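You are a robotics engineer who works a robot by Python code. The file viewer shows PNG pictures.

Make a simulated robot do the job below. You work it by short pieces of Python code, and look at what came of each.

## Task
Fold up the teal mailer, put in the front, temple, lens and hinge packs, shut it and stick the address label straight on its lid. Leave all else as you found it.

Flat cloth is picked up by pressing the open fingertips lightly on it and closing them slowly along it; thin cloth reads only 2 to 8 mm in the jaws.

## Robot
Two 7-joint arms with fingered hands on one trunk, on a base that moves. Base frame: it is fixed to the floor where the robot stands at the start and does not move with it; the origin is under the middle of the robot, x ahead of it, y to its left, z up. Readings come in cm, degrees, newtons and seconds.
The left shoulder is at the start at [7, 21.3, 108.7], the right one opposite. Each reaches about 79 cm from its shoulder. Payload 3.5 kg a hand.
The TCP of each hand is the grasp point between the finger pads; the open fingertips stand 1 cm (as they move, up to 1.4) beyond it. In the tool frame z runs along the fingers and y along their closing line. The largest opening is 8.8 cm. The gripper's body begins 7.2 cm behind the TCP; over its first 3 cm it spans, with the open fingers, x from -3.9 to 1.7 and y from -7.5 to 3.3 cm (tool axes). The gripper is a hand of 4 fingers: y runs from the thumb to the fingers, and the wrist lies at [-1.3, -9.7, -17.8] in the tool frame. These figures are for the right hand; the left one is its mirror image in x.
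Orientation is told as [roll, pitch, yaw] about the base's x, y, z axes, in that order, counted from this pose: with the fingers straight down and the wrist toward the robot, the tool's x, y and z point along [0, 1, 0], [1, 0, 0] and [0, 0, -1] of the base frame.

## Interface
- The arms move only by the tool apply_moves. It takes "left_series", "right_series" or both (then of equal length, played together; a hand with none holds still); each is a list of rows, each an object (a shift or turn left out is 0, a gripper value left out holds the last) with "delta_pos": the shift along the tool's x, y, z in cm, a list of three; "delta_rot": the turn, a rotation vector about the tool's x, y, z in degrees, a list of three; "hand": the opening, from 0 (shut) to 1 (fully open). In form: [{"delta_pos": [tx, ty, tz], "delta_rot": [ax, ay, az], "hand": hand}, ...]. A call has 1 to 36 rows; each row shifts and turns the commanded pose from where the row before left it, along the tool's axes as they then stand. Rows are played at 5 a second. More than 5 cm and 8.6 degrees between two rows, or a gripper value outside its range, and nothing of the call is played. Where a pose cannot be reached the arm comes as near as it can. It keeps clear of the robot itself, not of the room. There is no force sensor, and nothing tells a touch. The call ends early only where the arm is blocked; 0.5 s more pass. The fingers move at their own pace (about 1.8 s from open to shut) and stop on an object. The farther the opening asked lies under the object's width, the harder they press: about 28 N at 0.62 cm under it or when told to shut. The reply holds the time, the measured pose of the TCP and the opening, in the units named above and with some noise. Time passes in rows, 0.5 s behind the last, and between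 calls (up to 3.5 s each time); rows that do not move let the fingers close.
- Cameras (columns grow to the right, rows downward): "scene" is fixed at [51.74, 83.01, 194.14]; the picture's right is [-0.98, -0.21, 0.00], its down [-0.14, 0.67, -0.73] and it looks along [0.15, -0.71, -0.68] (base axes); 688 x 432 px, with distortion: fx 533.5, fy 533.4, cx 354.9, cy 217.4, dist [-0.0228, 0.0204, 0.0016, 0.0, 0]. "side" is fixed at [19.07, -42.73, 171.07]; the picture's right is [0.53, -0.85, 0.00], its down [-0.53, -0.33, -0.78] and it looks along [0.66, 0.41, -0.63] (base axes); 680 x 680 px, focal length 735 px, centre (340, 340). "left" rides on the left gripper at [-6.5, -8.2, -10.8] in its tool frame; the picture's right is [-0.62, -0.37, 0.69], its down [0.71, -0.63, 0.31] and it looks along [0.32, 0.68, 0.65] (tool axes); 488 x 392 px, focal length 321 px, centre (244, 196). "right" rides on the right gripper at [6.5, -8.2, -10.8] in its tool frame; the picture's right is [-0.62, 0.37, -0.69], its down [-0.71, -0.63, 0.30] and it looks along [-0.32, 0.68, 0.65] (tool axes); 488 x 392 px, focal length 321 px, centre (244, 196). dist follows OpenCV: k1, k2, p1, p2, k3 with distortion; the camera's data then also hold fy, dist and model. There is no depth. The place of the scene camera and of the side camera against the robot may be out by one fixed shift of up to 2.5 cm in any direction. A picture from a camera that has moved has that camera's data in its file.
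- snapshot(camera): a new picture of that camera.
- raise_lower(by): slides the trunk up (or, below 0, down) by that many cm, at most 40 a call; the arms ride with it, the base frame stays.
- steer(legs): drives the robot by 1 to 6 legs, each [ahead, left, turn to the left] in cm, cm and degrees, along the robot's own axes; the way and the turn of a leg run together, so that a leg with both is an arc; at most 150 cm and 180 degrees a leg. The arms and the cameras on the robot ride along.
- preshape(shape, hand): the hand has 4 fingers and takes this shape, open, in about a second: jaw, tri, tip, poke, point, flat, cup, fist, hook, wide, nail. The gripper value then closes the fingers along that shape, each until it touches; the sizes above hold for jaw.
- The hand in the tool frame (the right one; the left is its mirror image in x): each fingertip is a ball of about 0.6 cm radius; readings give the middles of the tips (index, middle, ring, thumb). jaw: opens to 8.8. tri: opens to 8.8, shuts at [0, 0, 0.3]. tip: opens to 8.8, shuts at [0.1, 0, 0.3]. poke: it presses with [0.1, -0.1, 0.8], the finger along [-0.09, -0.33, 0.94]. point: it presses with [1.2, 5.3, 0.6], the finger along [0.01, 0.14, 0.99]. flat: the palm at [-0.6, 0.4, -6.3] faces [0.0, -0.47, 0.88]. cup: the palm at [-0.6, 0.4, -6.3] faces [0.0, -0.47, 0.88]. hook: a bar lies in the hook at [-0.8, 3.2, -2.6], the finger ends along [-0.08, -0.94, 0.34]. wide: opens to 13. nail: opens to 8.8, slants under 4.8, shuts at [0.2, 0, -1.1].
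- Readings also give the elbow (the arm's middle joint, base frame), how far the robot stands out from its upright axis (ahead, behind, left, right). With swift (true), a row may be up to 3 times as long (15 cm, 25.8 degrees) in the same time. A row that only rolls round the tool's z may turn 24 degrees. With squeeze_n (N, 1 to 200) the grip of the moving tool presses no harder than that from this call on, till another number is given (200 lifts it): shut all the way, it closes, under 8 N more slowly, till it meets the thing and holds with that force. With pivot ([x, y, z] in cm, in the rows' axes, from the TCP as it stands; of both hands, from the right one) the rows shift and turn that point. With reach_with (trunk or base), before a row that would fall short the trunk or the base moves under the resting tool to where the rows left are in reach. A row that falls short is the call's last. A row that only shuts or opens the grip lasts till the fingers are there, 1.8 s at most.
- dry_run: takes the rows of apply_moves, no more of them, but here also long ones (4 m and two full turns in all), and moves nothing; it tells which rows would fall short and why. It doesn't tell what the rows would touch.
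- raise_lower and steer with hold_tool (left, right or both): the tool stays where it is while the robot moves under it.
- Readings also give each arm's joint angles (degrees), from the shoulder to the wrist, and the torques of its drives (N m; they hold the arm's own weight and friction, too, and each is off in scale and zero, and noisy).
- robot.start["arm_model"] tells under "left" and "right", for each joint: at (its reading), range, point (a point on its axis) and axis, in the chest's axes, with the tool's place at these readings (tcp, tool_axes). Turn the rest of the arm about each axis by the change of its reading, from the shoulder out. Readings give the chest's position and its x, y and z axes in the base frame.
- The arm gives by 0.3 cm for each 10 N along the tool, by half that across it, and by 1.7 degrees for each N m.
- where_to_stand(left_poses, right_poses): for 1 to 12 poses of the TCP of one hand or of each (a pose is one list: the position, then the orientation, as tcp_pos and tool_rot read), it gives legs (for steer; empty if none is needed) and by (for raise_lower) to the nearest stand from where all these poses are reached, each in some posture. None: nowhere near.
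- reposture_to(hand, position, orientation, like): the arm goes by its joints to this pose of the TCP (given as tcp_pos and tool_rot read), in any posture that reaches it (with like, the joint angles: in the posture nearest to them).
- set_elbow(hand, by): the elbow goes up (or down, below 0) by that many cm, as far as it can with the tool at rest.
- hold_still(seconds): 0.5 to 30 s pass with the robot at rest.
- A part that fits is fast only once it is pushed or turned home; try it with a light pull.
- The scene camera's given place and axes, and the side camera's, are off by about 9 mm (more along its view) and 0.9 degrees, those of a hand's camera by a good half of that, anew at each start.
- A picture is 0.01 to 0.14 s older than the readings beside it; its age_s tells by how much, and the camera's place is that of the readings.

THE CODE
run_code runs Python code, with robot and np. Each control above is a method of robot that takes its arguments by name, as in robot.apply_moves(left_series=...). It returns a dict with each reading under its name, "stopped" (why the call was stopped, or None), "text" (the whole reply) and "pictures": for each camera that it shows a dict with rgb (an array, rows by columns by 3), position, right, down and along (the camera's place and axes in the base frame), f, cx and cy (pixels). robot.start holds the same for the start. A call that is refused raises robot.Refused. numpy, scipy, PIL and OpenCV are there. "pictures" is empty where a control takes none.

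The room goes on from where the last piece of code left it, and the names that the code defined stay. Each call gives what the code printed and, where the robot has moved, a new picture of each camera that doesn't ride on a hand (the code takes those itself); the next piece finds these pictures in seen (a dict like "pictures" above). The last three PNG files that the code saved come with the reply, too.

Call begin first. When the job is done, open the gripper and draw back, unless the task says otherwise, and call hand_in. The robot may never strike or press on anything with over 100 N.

Request:
begin()

```text
The code runs in /workdir/runs/start0.
clock: 0.0
left_tcp_pos: [56.34, 4.72, 108.1]
left_tool_rot: [0.1, 0.1, 0.0]
left_grip_width: 8.78
left_shape: jaw
left_fingertips: [[-0.47, 4.88, 0.18], [0.99, 4.93, 0.32], [2.22, 5.02, 0.03], [-0.08, -5.02, 0.08]]
left_joint angles: [153.9, -1.7, 34.6, 88.0, 34.3, -28.5, 0.7]
left_joint torques: [10.64, 2.5, 1.77, -9.75, 0.08, 0.44, 0.0]
left_elbow: [22.21, 18.85, 134.1]
right_tcp_pos: [44.08, -28.75, 111.85]
right_tool_rot: [0.1, 0.1, -0.1]
right_grip_width: 8.75
right_shape: jaw
right_fingertips: [[0.44, 4.9, 0.26], [-0.85, 5.07, 0.3], [-2.3, 4.96, -0.03], [-0.06, -5.05, 0.09]]
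right_joint angles: [169.9, 51.5, 47.2, 113.1, 73.6, -20.3, -35.1]
right_joint torques: [7.49, -6.79, 4.33, -3.68, -0.47, 0.34, 0.02]
right_elbow: [12.37, -43.1, 128.2]
trunk travel left (down, up): [-65.0, 19.0]
robot x, y, heading: [-0.04, -0.07, -0.0]
stands out: [62.8, 26.5, 27.3, 50.9]
chest position: [0.23, -0.04, 108.68]
chest axes: [[1.0, 0.0, -0.0026], [0.0, 1.0, 0.0012], [0.0026, -0.0012, 1.0]]
at 0 s; pictures: scene, side
```

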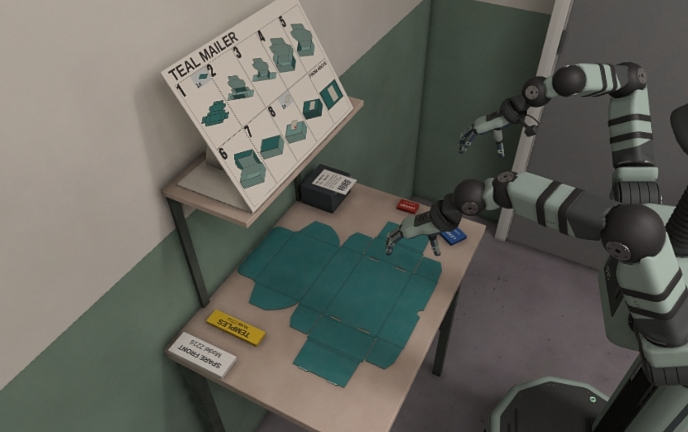

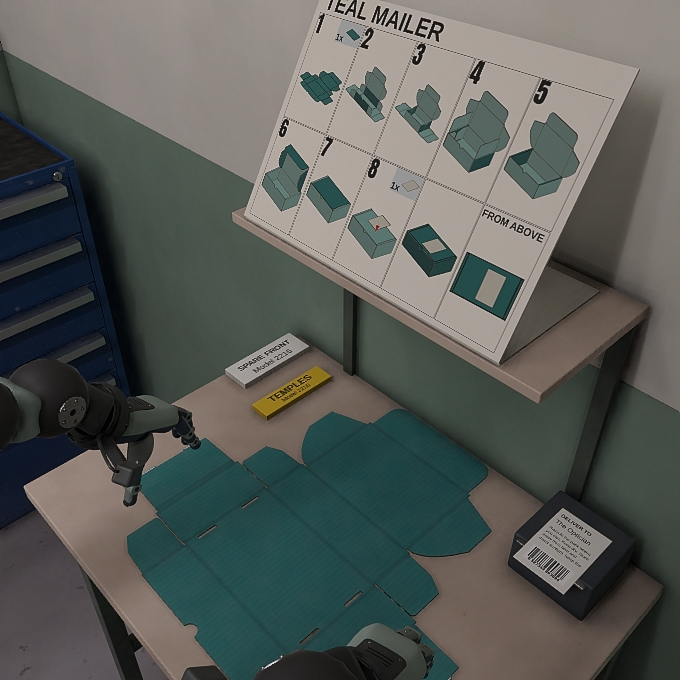

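```python
import numpy as np, cv2, time
from PIL import Image
print(robot.start.keys())
for k,v in robot.start.items():
    if k not in ('pictures','text'): print(k, v)
for c in ['left','right']:
    r = robot.snapshot(camera=c)
    p = r['pictures'][c]
    print({k:v for k,v in p.items() if k!='rgb'})
    Image.fromarray(p['rgb']).resize((976,784),Image.LANCZOS).save(f'{c}.png')
p=robot.start['pictures']['side']
print({k:v for k,v in p.items() if k!='rgb'})
print({k:v for k,v in robot.start['pictures']['scene'].items() if k!='rgb'})
Image.fromarray(p['rgb'][0:380,230:660]).resize((1720,1520),Image.LANCZOS).save('board.png')
```

```text
dict_keys(['stopped', 'text', 'clock', 'left_tcp_pos', 'left_tool_rot', 'left_grip_width', 'left_shape', 'left_fingertips', 'left_joint angles', 'left_joint torques', 'left_elbow', 'right_tcp_pos', 'right_tool_rot', 'right_grip_width', 'right_shape', 'right_fingertips', 'right_joint angles', 'right_joint torques', 'right_elbow', 'trunk travel left (down, up)', 'robot x, y, heading', 'stands out', 'chest position', 'chest axes', 'pictures', 'arm_model'])
stopped None
clock 0.0
left_tcp_pos [56.34, 4.72, 108.1]
left_tool_rot [0.1, 0.1, 0.0]
left_grip_width 8.78
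left_shape jaw
left_fingertips [[-0.47, 4.88, 0.18], [0.99, 4.93, 0.32], [2.22, 5.02, 0.03], [-0.08, -5.02, 0.08]]
left_joint angles [153.9, -1.7, 34.6, 88.0, 34.3, -28.5, 0.7]
left_joint torques [10.64, 2.5, 1.77, -9.75, 0.08, 0.44, 0.0]
left_elbow [22.21, 18.85, 134.1]
right_tcp_pos [44.08, -28.75, 111.85]
right_tool_rot [0.1, 0.1, -0.1]
right_grip_width 8.75
right_shape jaw
right_fingertips [[0.44, 4.9, 0.26], [-0.85, 5.07, 0.3], [-2.3, 4.96, -0.03], [-0.06, -5.05, 0.09]]
right_joint angles [169.9, 51.5, 47.2, 113.1, 73.6, -20.3, -35.1]
right_joint torques [7.49, -6.79, 4.33, -3.68, -0.47, 0.34, 0.02]
right_elbow [12.37, -43.1, 128.2]
trunk travel left (down, up) [-65.0, 19.0]
robot x, y, heading [-0.04, -0.07, -0.0]
stands out [62.8, 26.5, 27.3, 50.9]
chest position [0.23, -0.04, 108.68]
chest axes [[1.0, 0.0, -0.0026], [0.0, 1.0, 0.0012], [0.0026, -0.0012, 1.0]]
arm_model {'left': {'at': [153.89, -1.73, 34.59, 87.97, 34.3, -28.47, 0.68], 'range': [[-66.0, 170.0], [-23.0, 147.0], [-147.0, 147.0], [2.0, 144.0], [-84.0, 84.0], [-115.0, 115.0], [-172.0, 172.0]], 'point': [[6.72, 14.67, 0.02], [6.72, 21.42, 0.01], [10.6, 21.17, 7.96], [21.76, 18.92, 25.44], [39.51, 6.3, 20.47], [46.1, 6.25, 17.5], [49.43, 6.25, 13.12]], 'axis': [[0.0, -1.0, 0.0012], [-0.899, 0.0005, 0.4378], [-0.4376, 0.0291, -0.8987], [0.5213, 0.8226, -0.2272], [0.4115, -0.009, 0.9114], [-0.0093, -0.9999, -0.0057], [-0.605, 0.0011, 0.7962]], 'slides': [False, False, False, False, False, False, False], 'tcp': [55.86, 4.97, -0.25], 'tool_axes': [[-0.0001, 1.0, -0.0014], [1.0, 0.0001, 0.004], [0.004, -0.0014, -1.0]]}, 'right': {'at': [169.91, 51.48, 47.24, 113.15, 73.57, -20.3, -35.1], 'range': [[-66.0, 170.0], [-23.0, 147.0], [-147.0, 147.0], [2.0, 144.0], [-84.0, 84.0], [-115.0, 115.0], [-172.0, 172.0]],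 'point': [[6.72, -14.41, 0.05], [6.72, -21.15, 0.06], [7.67, -28.07, 5.5], [12.12, -42.9, 19.49], [27.98, -28.31, 25.41], [33.72, -29.76, 21.25], [37.05, -29.77, 16.87]], 'axis': [[0.0, -1.0, 0.0012], [0.985, -0.0002, -0.1726], [0.1075, -0.7816, 0.6144], [-0.6315, 0.4236, 0.6494], [-0.4007, 0.5387, -0.7411], [-0.4581, -0.8183, -0.3472], [0.6051, -0.001, -0.7961]], 'slides': [False, False, False, False, False, False, False], 'tcp': [43.48, -28.52, 3.51], 'tool_axes': [[0.0003, 1.0, -0.001], [1.0, -0.0003, 0.0042], [0.0042, -0.001, -1.0]]}}
{'position': array([ 48.17,  -1.7 , 119.  ]), 'right': array([-0.3685, -0.6189, -0.6937]), 'down': array([-0.6307,  0.7147, -0.3025]), 'along': array([ 0.683 ,  0.326 , -0.6536]), 'f': 321.2, 'cx': 244.0, 'cy': 196.0, 'age_s': 0.048}
{'position': array([ 35.69, -22.38, 122.68]), 'right': array([ 0.3698, -0.6202,  0.6917]), 'down': array([-0.6293, -0.715 , -0.3046]), 'along': array([ 0.6835, -0.3226, -0.6547]), 'f': 321.2, 'cx': 244.0, 'cy': 196.0, 'age_s': 0.041}
{'position': array([ 19.07, -42.73, 171.07]), 'right': array([ 0.5303, -0.8478,  0.    ]), 'down': array([-0.53  , -0.3315, -0.7805]), 'along': array([ 0.6618,  0.4139, -0.6251]), 'f': 735.4, 'cx': 340.0, 'cy': 340.0, 'age_s': 0.023}
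{'position': array([ 51.74,  83.01, 194.14]), 'right': array([-0.9774, -0.2112,  0.    ]), 'down': array([-0.1447,  0.6694, -0.7286]), 'along': array([ 0.1539, -0.7122, -0.6849]), 'f': 533.5, 'cx': 354.9, 'cy': 217.4, 'fy': 533.4, 'dist': array([-0.0228,  0.0204,  0.0016,  0.    ,  0.    ]), 'model': 'radial', 'age_s': 0.027}
at 0 s; pictures: left.png, right.png, board.png
```

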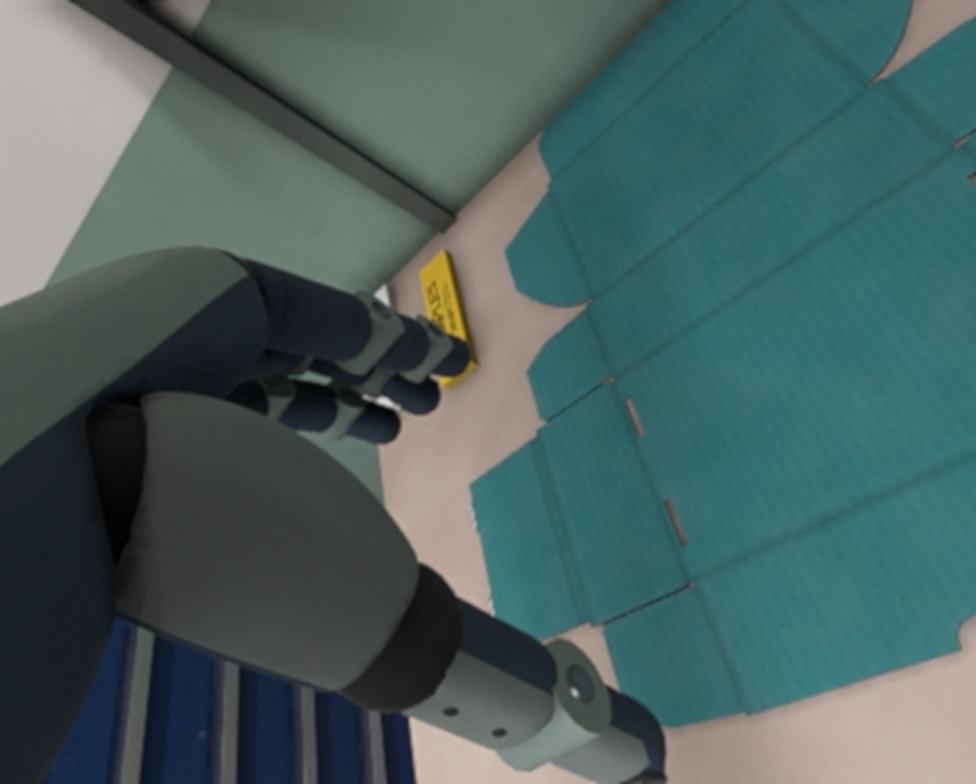

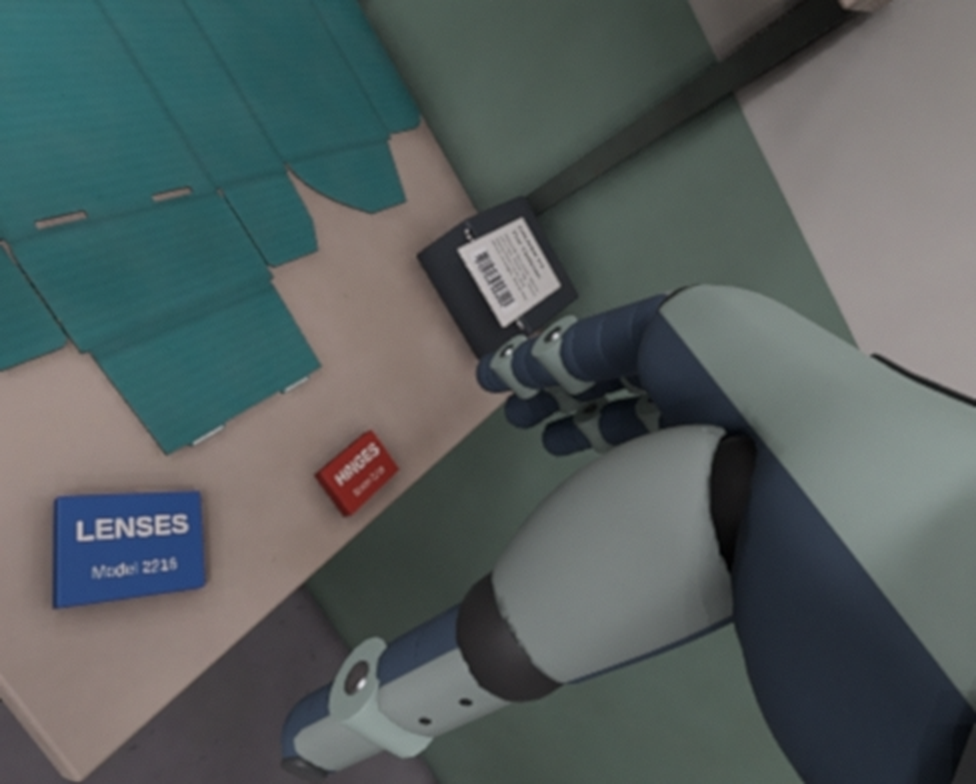

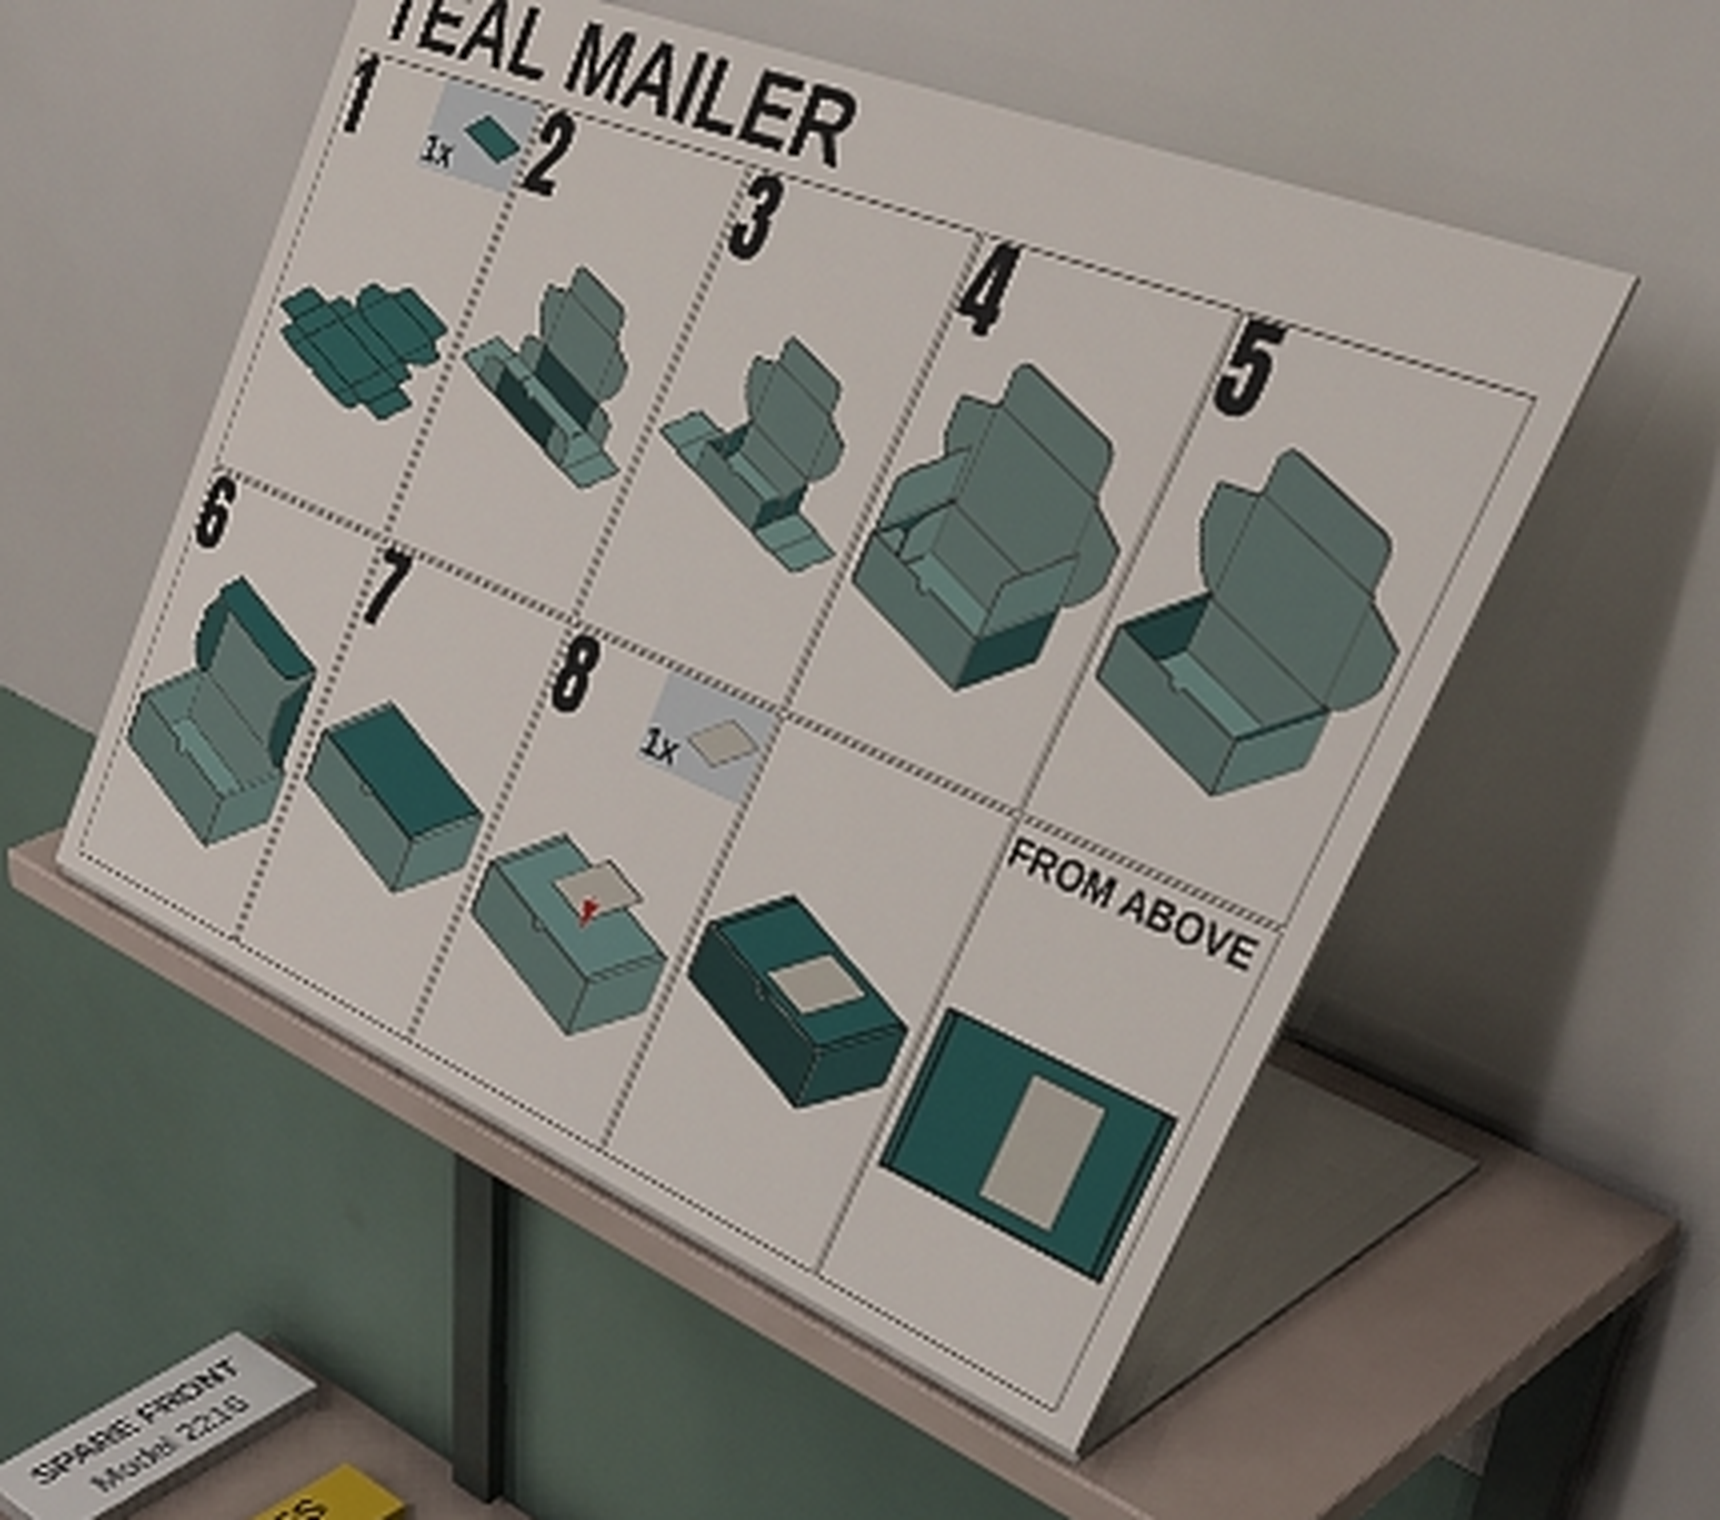

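```python
lib = r'''
import numpy as np, cv2, time
from PIL import Image, ImageDraw
from scipy.spatial.transform import Rotation as Rot, Slerp
from scipy.optimize import least_squares
R0=np.array([[0,1,0],[1,0,0],[0,0,-1.]]).T
def rpy2R(rpy): return Rot.from_euler('xyz',rpy,degrees=True).as_matrix()@R0
def R2rpy(R): return Rot.from_matrix(R@R0.T).as_euler('xyz',degrees=True)
def unit(v):
    v=np.array(v,float); return v/np.linalg.norm(v)
def Rax(ax,deg): return Rot.from_rotvec(unit(ax)*np.radians(deg)).as_matrix()
def Rzy(z,y):
    z=unit(z); y=np.array(y,float); y=unit(y-z*(y@z)); x=np.cross(y,z); return np.array([x,y,z]).T
def camK(p):
    K=np.array([[p['f'],0,p['cx']],[0,p.get('fy',p['f']),p['cy']],[0,0,1.]])
    return K, np.array(p.get('dist',np.zeros(5)),float)
def camR(p): return np.array([p['right'],p['down'],p['along']],float)
def proj(p,X):
    X=np.atleast_2d(np.array(X,float)); K,d=camK(p)
    c=(X-np.array(p['position']))@camR(p).T
    z=np.maximum(c[:,2],1e-3); x=c[:,0]/z; y=c[:,1]/z
    if np.any(d):
        r2=np.minimum(x*x+y*y,3); k=1+d[0]*r2+d[1]*r2*r2+d[4]*r2**3
        x,y=x*k+2*d[2]*x*y+d[3]*(r2+2*x*x), y*k+d[2]*(r2+2*y*y)+2*d[3]*x*y
    return np.stack([K[0,0]*x+K[0,2],K[1,1]*y+K[1,2]],1)
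def ray(p,uv):
    K,d=camK(p)
    n=cv2.undistortPoints(np.array([[uv]],float),K,d)[0,0]
    return np.array(p['position'],float), unit(camR(p).T@np.array([n[0],n[1],1]))
def hit(p,uv,z):
    o,d=ray(p,uv); return o+d*(z-o[2])/d[2]
def hitp(p,uv,p0,n):
    o,d=ray(p,uv); n=np.array(n,float); return o+d*((np.array(p0)-o)@n)/(d@n)
def tri(obs):
    A=np.zeros((3,3)); b=np.zeros(3); rs=[ray(p,uv) for p,uv in obs]
    for o,d in rs:
        M=np.eye(3)-np.outer(d,d); A+=M; b+=M@o
    X=np.linalg.solve(A,b)
    return X,[round(float(np.linalg.norm(np.cross(X-o,d))),2) for o,d in rs]
def ortho(p,z,xr,yr,s=12,grid=5):
    # picture: up = +x, left = +y
    xs=np.arange(xr[1],xr[0],-1/s); ys=np.arange(yr[1],yr[0],-1/s)
    Y,X=np.meshgrid(ys,xs)
    uv=proj(p,np.stack([X.ravel(),Y.ravel(),np.full(X.size,z)],1)).astype(np.float32)
    im=cv2.remap(p['rgb'],uv[:,0].reshape(X.shape),uv[:,1].reshape(X.shape),cv2.INTER_CUBIC)
    if grid:
        for x in range(int(np.ceil(xr[0]/grid)*grid),int(xr[1])+1,grid):
            r=int(round((xr[1]-x)*s)); cv2.line(im,(0,r),(12,r),(255,255,0),1); cv2.putText(im,str(x),(14,r+4),0,0.4,(255,255,0),1)
            for y in range(int(np.ceil(yr[0]/grid)*grid),int(yr[1])+1,grid):
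                c=int(round((yr[1]-y)*s)); cv2.circle(im,(c,r),1,(255,255,0),-1)
        for y in range(int(np.ceil(yr[0]/grid)*grid),int(yr[1])+1,grid):
            c=int(round((yr[1]-y)*s)); cv2.putText(im,str(y),(c-8,12),0,0.4,(255,255,0),1)
    return im
def gam(im,g=0.7): return (255*(im/255.)**g).astype(np.uint8)
def save(im,n): Image.fromarray(im).save(n)
def crop(p,box,s,g=0.75,ticks=True):
    im=p['rgb'] if isinstance(p,dict) else p
    x0,y0,x1,y1=[int(v) for v in box]
    c=cv2.resize(gam(im[y0:y1,x0:x1],g),None,fx=s,fy=s,interpolation=cv2.INTER_CUBIC)
    if ticks:
        st=20 if s>=3 else 50
        for x in range((x0//st+1)*st,x1,st):
            u=int((x-x0+0.5)*s); cv2.line(c,(u,0),(u,8),(255,255,0),1); cv2.putText(c,str(x),(u-12,20),0,0.4,(255,255,0),1)
        for y in range((y0//st+1)*st,y1,st):
            v=int((y-y0+0.5)*s); cv2.line(c,(0,v),(8,v),(255,255,0),1); cv2.putText(c,str(y),(10,v+4),0,0.4,(255,255,0),1)
    return c
'''
open('lib.py','w').write(lib); exec(lib)
np.set_printoptions(precision=2,suppress=True,linewidth=150)
S0=robot.start['pictures']
L0=robot.snapshot(camera='left')['pictures']['left']; Rr0=robot.snapshot(camera='right')['pictures']['right']
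# some common points
print(tri([(S0['side'],(24,486)),(S0['scene'],(390,436))]))
print('lid corner',tri([(S0['side'],(411,552)),(S0['scene'],(340,244)),(Rr0,(145,84))]))
print('lidL',tri([(S0['side'],(305,468)),(S0['scene'],(300,304)),(L0,(295,150))]))
print('tab R',tri([(S0['side'],(458,667)),(S0['scene'],(387,222)),(Rr0,(160,184))]))
print('tab L',tri([(S0['side'],(205,438)),(S0['scene'],(293,363)),(L0,(236,242))]))
save(crop(S0['side'],(100,320,660,680),3),'a.png')
save(crop(S0['scene'],(150,150,500,432),4),'b.png')
```

```text
(array([54.75, 33.97, 87.05]), [0.27, 0.27])
lid corner (array([ 76.88, -17.8 ,  84.26]), [0.86, 1.69, 1.75])
lidL (array([82.85,  3.63, 83.6 ]), [1.09, 0.8, 0.84])
tab R (array([ 65.67, -30.28,  83.56]), [0.85, 1.56, 1.67])
tab L (array([79.2 , 20.62, 83.93]), [0.93, 1.0, 0.51])
at 0 s; pictures: a.png, b.png
```

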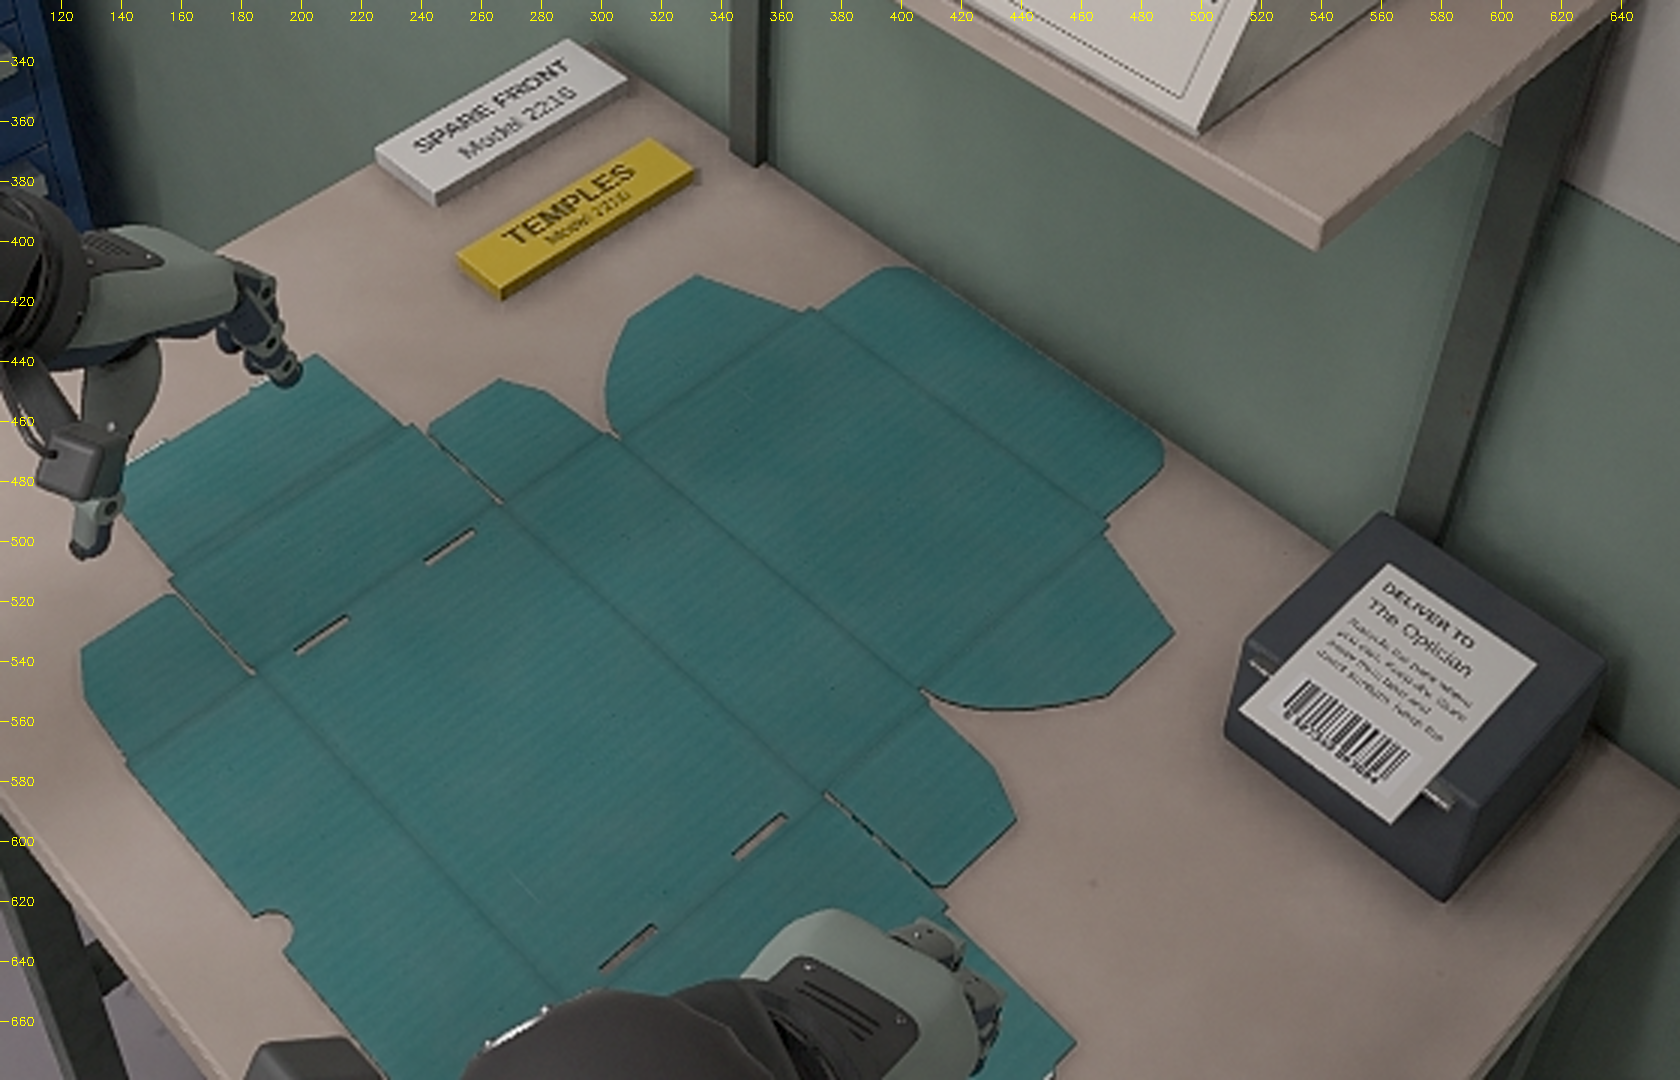

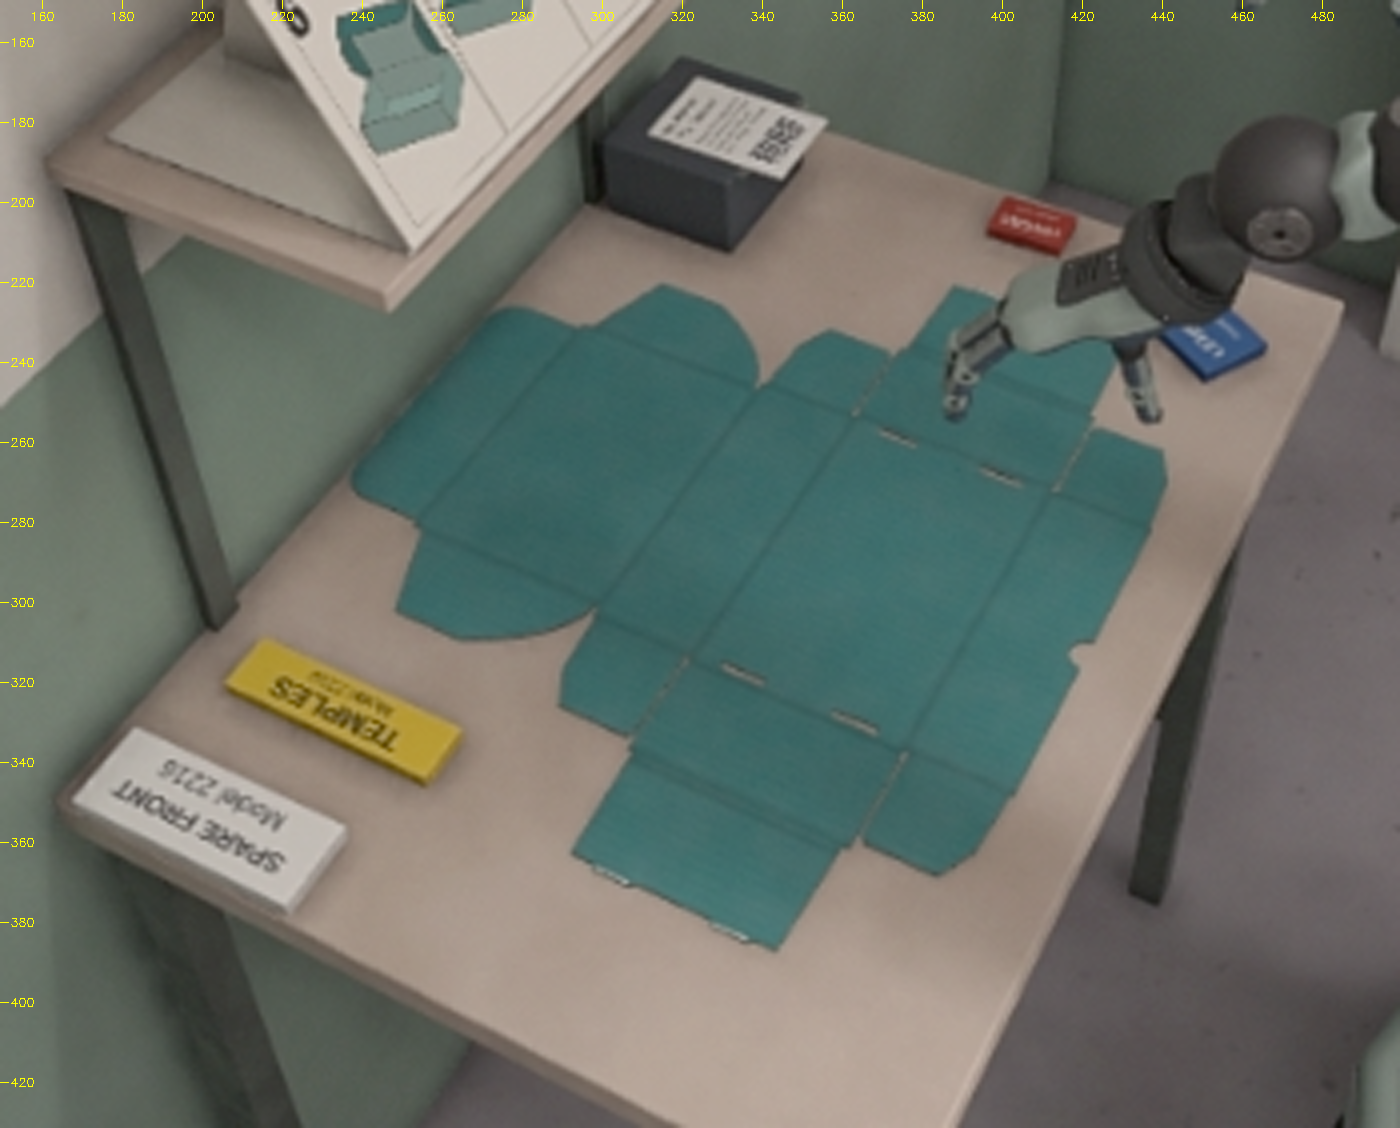

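```python
lib2 = r'''
ST={}
def upd(r):
    for k,v in r.items():
        if k not in('pictures','text'): ST[k]=v
    return r
def meas(h): return np.array(ST[h+'_tcp_pos'],float), rpy2R(ST[h+'_tool_rot'])
def snap(c):
    r=upd(robot.snapshot(camera=c)); p=r['pictures'][c]
    p['tcp']={h:meas(h) for h in('left','right')}; p['tips']={h:np.array(ST[h+'_fingertips']) for h in('left','right')}; p['name']=c
    return p
CMD={}
def sync(h=None):
    for k in ([h] if h else ['left','right']): CMD[k]=meas(k)
def tips(h):
    p,R=meas(h); return p+np.array(ST[h+'_fingertips'])@R.T
def rows_from(h,poses):
    p,R=CMD[h]; out=[]
    for q in poses:
        p2,R2=np.array(q[0],float),q[1]
        row={'delta_pos':[float(v) for v in R.T@(p2-p)],'delta_rot':[float(v) for v in np.degrees(Rot.from_matrix(R.T@R2).as_rotvec())]}
        if len(q)>2 and q[2] is not None: row['hand']=float(q[2])
        out.append(row); p,R=p2,R2
    return out
def angd(A,B): return np.degrees(np.linalg.norm(Rot.from_matrix(A.T@B).as_rotvec()))
def nsteps(a,b,v=3,w=7): return max(1,int(np.ceil(max(np.linalg.norm(np.array(b[0])-a[0])/v,angd(a[1],b[1])/w))))
def interp(a,b,n,g=None):
    rv=Rot.from_matrix(a[1].T@b[1]).as_rotvec()
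    return [(np.array(a[0])+(np.array(b[0])-a[0])*i/n, a[1]@Rot.from_rotvec(rv*i/n).as_matrix(), g) for i in range(1,n+1)]
def status(hs=('left','right')):
    for h in hs:
        p,R=meas(h); e=p-CMD[h][0]
        print(h[0].upper(),'pos',p,'rpy',R2rpy(R).round(1),'err',e,'%.1fdeg'%angd(R,CMD[h][1]),'w',ST[h+'_grip_width'],'q',np.array(ST[h+'_joint angles']).round(0))
def play(L=None,R=None,quiet=False,**kw):
    n=max(len(L or []),len(R or []))
    if L and len(L)<n: L=L+[(L[-1][0],L[-1][1],None)]*(n-len(L))
    if R and len(R)<n: R=R+[(R[-1][0],R[-1][1],None)]*(n-len(R))
    for i in range(0,n,36):
        a={}
        if L: a['left_series']=rows_from('left',L[i:i+36])
        if R: a['right_series']=rows_from('right',R[i:i+36])
        r=upd(robot.apply_moves(**a,**kw))
        global LAST; LAST=r
        if L: CMD['left']=(np.array(L[i:i+36][-1][0],float),L[i:i+36][-1][1])
        if R: CMD['right']=(np.array(R[i:i+36][-1][0],float),R[i:i+36][-1][1])
        if r['stopped']:
            print('STOPPED',r['stopped']); status(); sync(); raise RuntimeError('stopped')
    if not quiet: status([h for h,s in(('left',L),('right',R)) if s])
    return r
def go(L=None,R=None,v=3,w=7,**kw):
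    def nm(h,t):
        if t is None: return None
        return (CMD[h][0] if t[0] is None else np.array(t[0],float), CMD[h][1] if (len(t)<2 or t[1] is None) else t[1], t[2] if len(t)>2 else None)
    L=nm('left',L); R=nm('right',R)
    n=max([nsteps(CMD[h],t,v,w) for h,t in(('left',L),('right',R)) if t])
    return play(interp(CMD['left'],L,n,L[2]) if L else None, interp(CMD['right'],R,n,R[2]) if R else None,**kw)
def go1(h,p=None,R=None,g=None,**kw):
    return go(**{h[0].upper():(p,R,g)},**kw)
def play1(h,poses,**kw): return play(**{h[0].upper():poses},**kw)
AM=robot.start['arm_model']
def fk(h,q,pts=False):
    m=AM[h]; R=np.eye(3); t=np.zeros(3); P=[];A=[]
    for i in range(7):
        ax=unit(m['axis'][i]); pt=np.array(m['point'][i])
        P.append(R@pt+t); A.append(R@ax)
        Ri=Rot.from_rotvec(ax*np.radians(q[i]-m['at'][i])).as_matrix()
        t=t+R@(pt-Ri@pt); R=R@Ri
    p=R@np.array(m['tcp'])+t; Rt=R@np.array(m['tool_axes']).T
    return (p,Rt,np.array(P),np.array(A)) if pts else (p,Rt)
def chest(): return np.array(ST['chest position'],float), np.array(ST['chest axes'],float).T
def ik(h,p,R,q0=None,ch=None,it=60):
    c,C=ch or chest(); pc=C.T@(np.array(p)-c); Rc=C.T@R
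    rg=np.array(AM[h]['range']); q=np.array(ST[h+'_joint angles'] if q0 is None else q0,float)
    mid=rg.mean(1); half=(rg[:,1]-rg[:,0])/2
    for k in range(it):
        pp,RR,P,A=fk(h,q,True)
        e=np.r_[pc-pp,20*Rot.from_matrix(Rc@RR.T).as_rotvec()]
        J=np.vstack([np.cross(A,pp-P).T,20*A.T])
        Ji=J.T@np.linalg.inv(J@J.T+1.0*np.eye(6))
        u=(q-mid)/half; g=-0.15*u**5*(k<it-12)
        dq=Ji@e+(np.eye(7)-Ji@J)@g
        dq*=min(1,0.3/(np.abs(dq).max()+1e-9))
        q=np.clip(q+np.degrees(dq),rg[:,0]+2,rg[:,1]-2)
    pp,RR,P,A=fk(h,q,True)
    return q,np.linalg.norm(pp-pc),angd(RR,Rc),np.minimum(q-rg[:,0],rg[:,1]-q).min(),P@C.T+c
'''
open('lib2.py','w').write(lib2); exec(lib2)
upd(robot.snapshot(camera='side')); sync(); status()
for h in('left','right'):
    c,C=chest(); p,R=fk(h,ST[h+'_joint angles']); print(C@p+c,R2rpy(C@R))
save(np.hstack([gam(ortho(S0['side'],84,(25,115),(-60,50),8)),gam(ortho(S0['scene'],84,(25,115),(-60,50),8))]),'a.png')
```

```text
Traceback (most recent call last):
  File "code3", line 89, in <module>
    upd(robot.snapshot(camera='side')); sync(); status()
                                        ~~~~^^
KeyError: 'left_tcp_pos'
at 0 s; pictures: none, as the robot has not moved
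```

```python
r=robot.snapshot(camera='left'); print(r.keys(), r['text'])
upd(robot.start); sync(); status()
for h in('left','right'):
    c,C=chest(); p,R=fk(h,ST[h+'_joint angles']); print(C@p+c,R2rpy(C@R))
save(np.hstack([gam(ortho(S0['side'],84,(25,115),(-60,50),8)),gam(ortho(S0['scene'],84,(25,115),(-60,50),8))]),'a.png')
```

```text
dict_keys(['stopped', 'text', 'taken', 'pictures']) taken
L pos [ 56.34   4.72 108.1 ] rpy [ 0.1  0.1 -0. ] err [0. 0. 0.] 0.0deg w 8.78 q [154.  -2.  35.  88.  34. -28.   1.]
R pos [ 44.08 -28.75 111.85] rpy [ 0.1  0.1 -0.1] err [0. 0. 0.] 0.0deg w 8.75 q [170.  52.  47. 113.  74. -20. -35.]
[ 56.07   4.94 108.28] [-0.04 -0.04  0.02]
[ 43.73 -28.6  112.03] [ 0.05 -0.06 -0.1 ]
at 0 s; pictures: a.png
```

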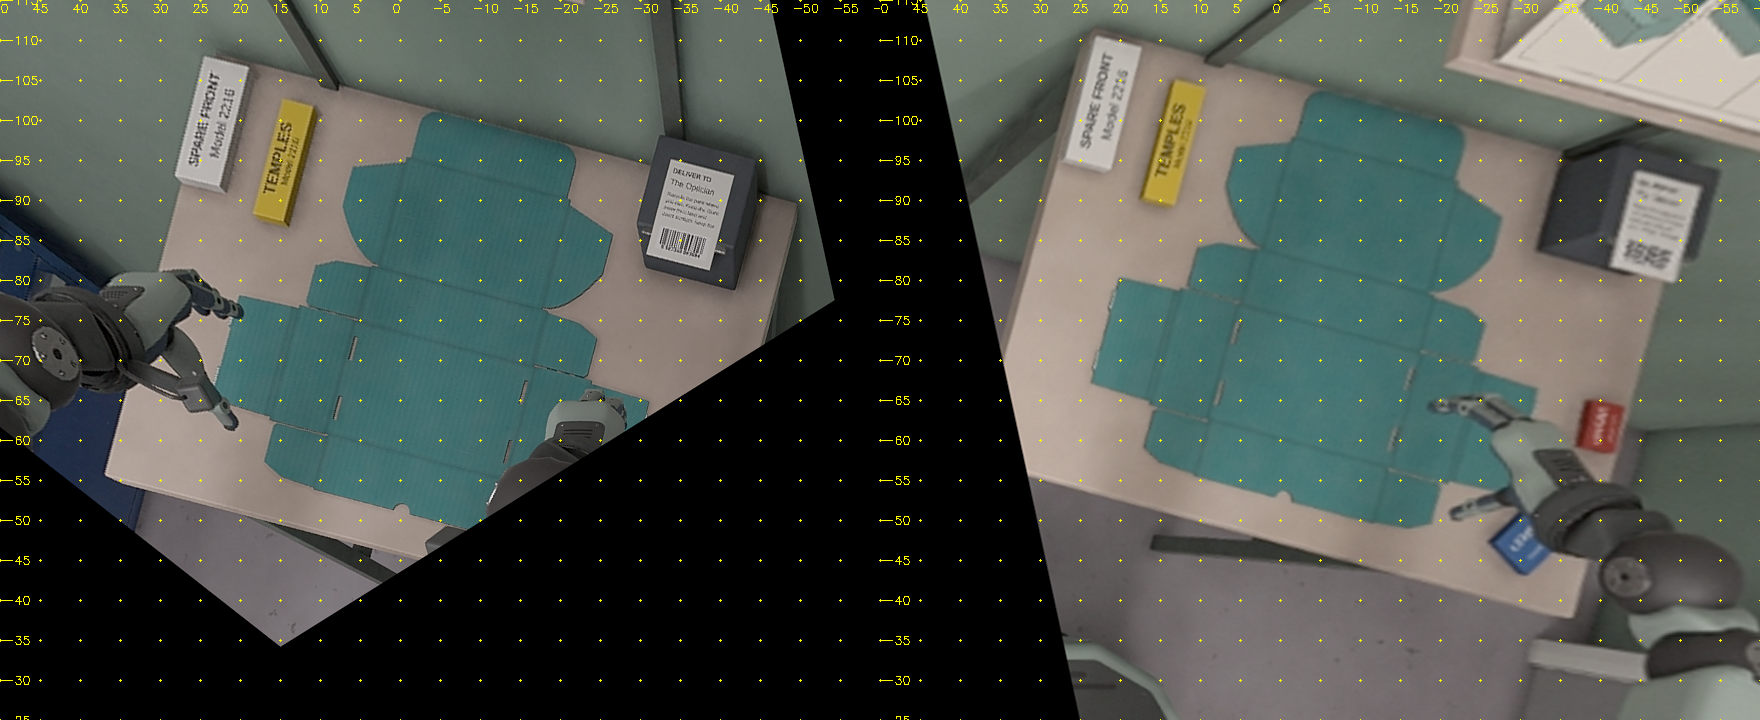

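```python
print('shelf FL',tri([(S0['side'],(233,211)),(S0['scene'],(246,223))]))
print('shelf FR',tri([(S0['side'],(540,394)),(S0['scene'],(363,100))]))
print('label FL',tri([(S0['side'],(512.5,556)),(S0['scene'],(345,194))]))
print('label FR',tri([(S0['side'],(563,594)),(S0['scene'],(356.5,179))]))
print('label BL',tri([(S0['side'],(562,507)),(S0['scene'],(311,183))]))
print('label BR',tri([(S0['side'],(612,540)),(S0['scene'],(323.5,168.5))]))
save(crop(S0['scene'],(400,20,688,432),3.5),'a.png')
# rectified instruction board
src=np.float32([[320,12],[614,99],[494,352],[250,213]]); dst=np.float32([[30,130],[1830,130],[1830,1330],[30,1330]])
H=cv2.getPerspectiveTransform(src,dst); save(gam(cv2.warpPerspective(S0['side']['rgb'],H,(1860,1360),flags=cv2.INTER_CUBIC)),'b.png')
```

```text
shelf FL (array([ 86.86,  16.03, 123.25]), [0.88, 0.88])
shelf FR (array([ 73.88, -31.79, 123.57]), [0.98, 0.98])
label FL (array([ 78.86, -31.99,  91.59]), [0.95, 0.95])
label FR (array([ 76.94, -39.24,  91.76]), [1.0, 1.0])
label BL (array([ 89.97, -34.76,  91.47]), [1.02, 1.02])
label BR (array([ 88.  , -42.05,  91.72]), [1.03, 1.03])
at 0 s; pictures: a.png, b.png
```

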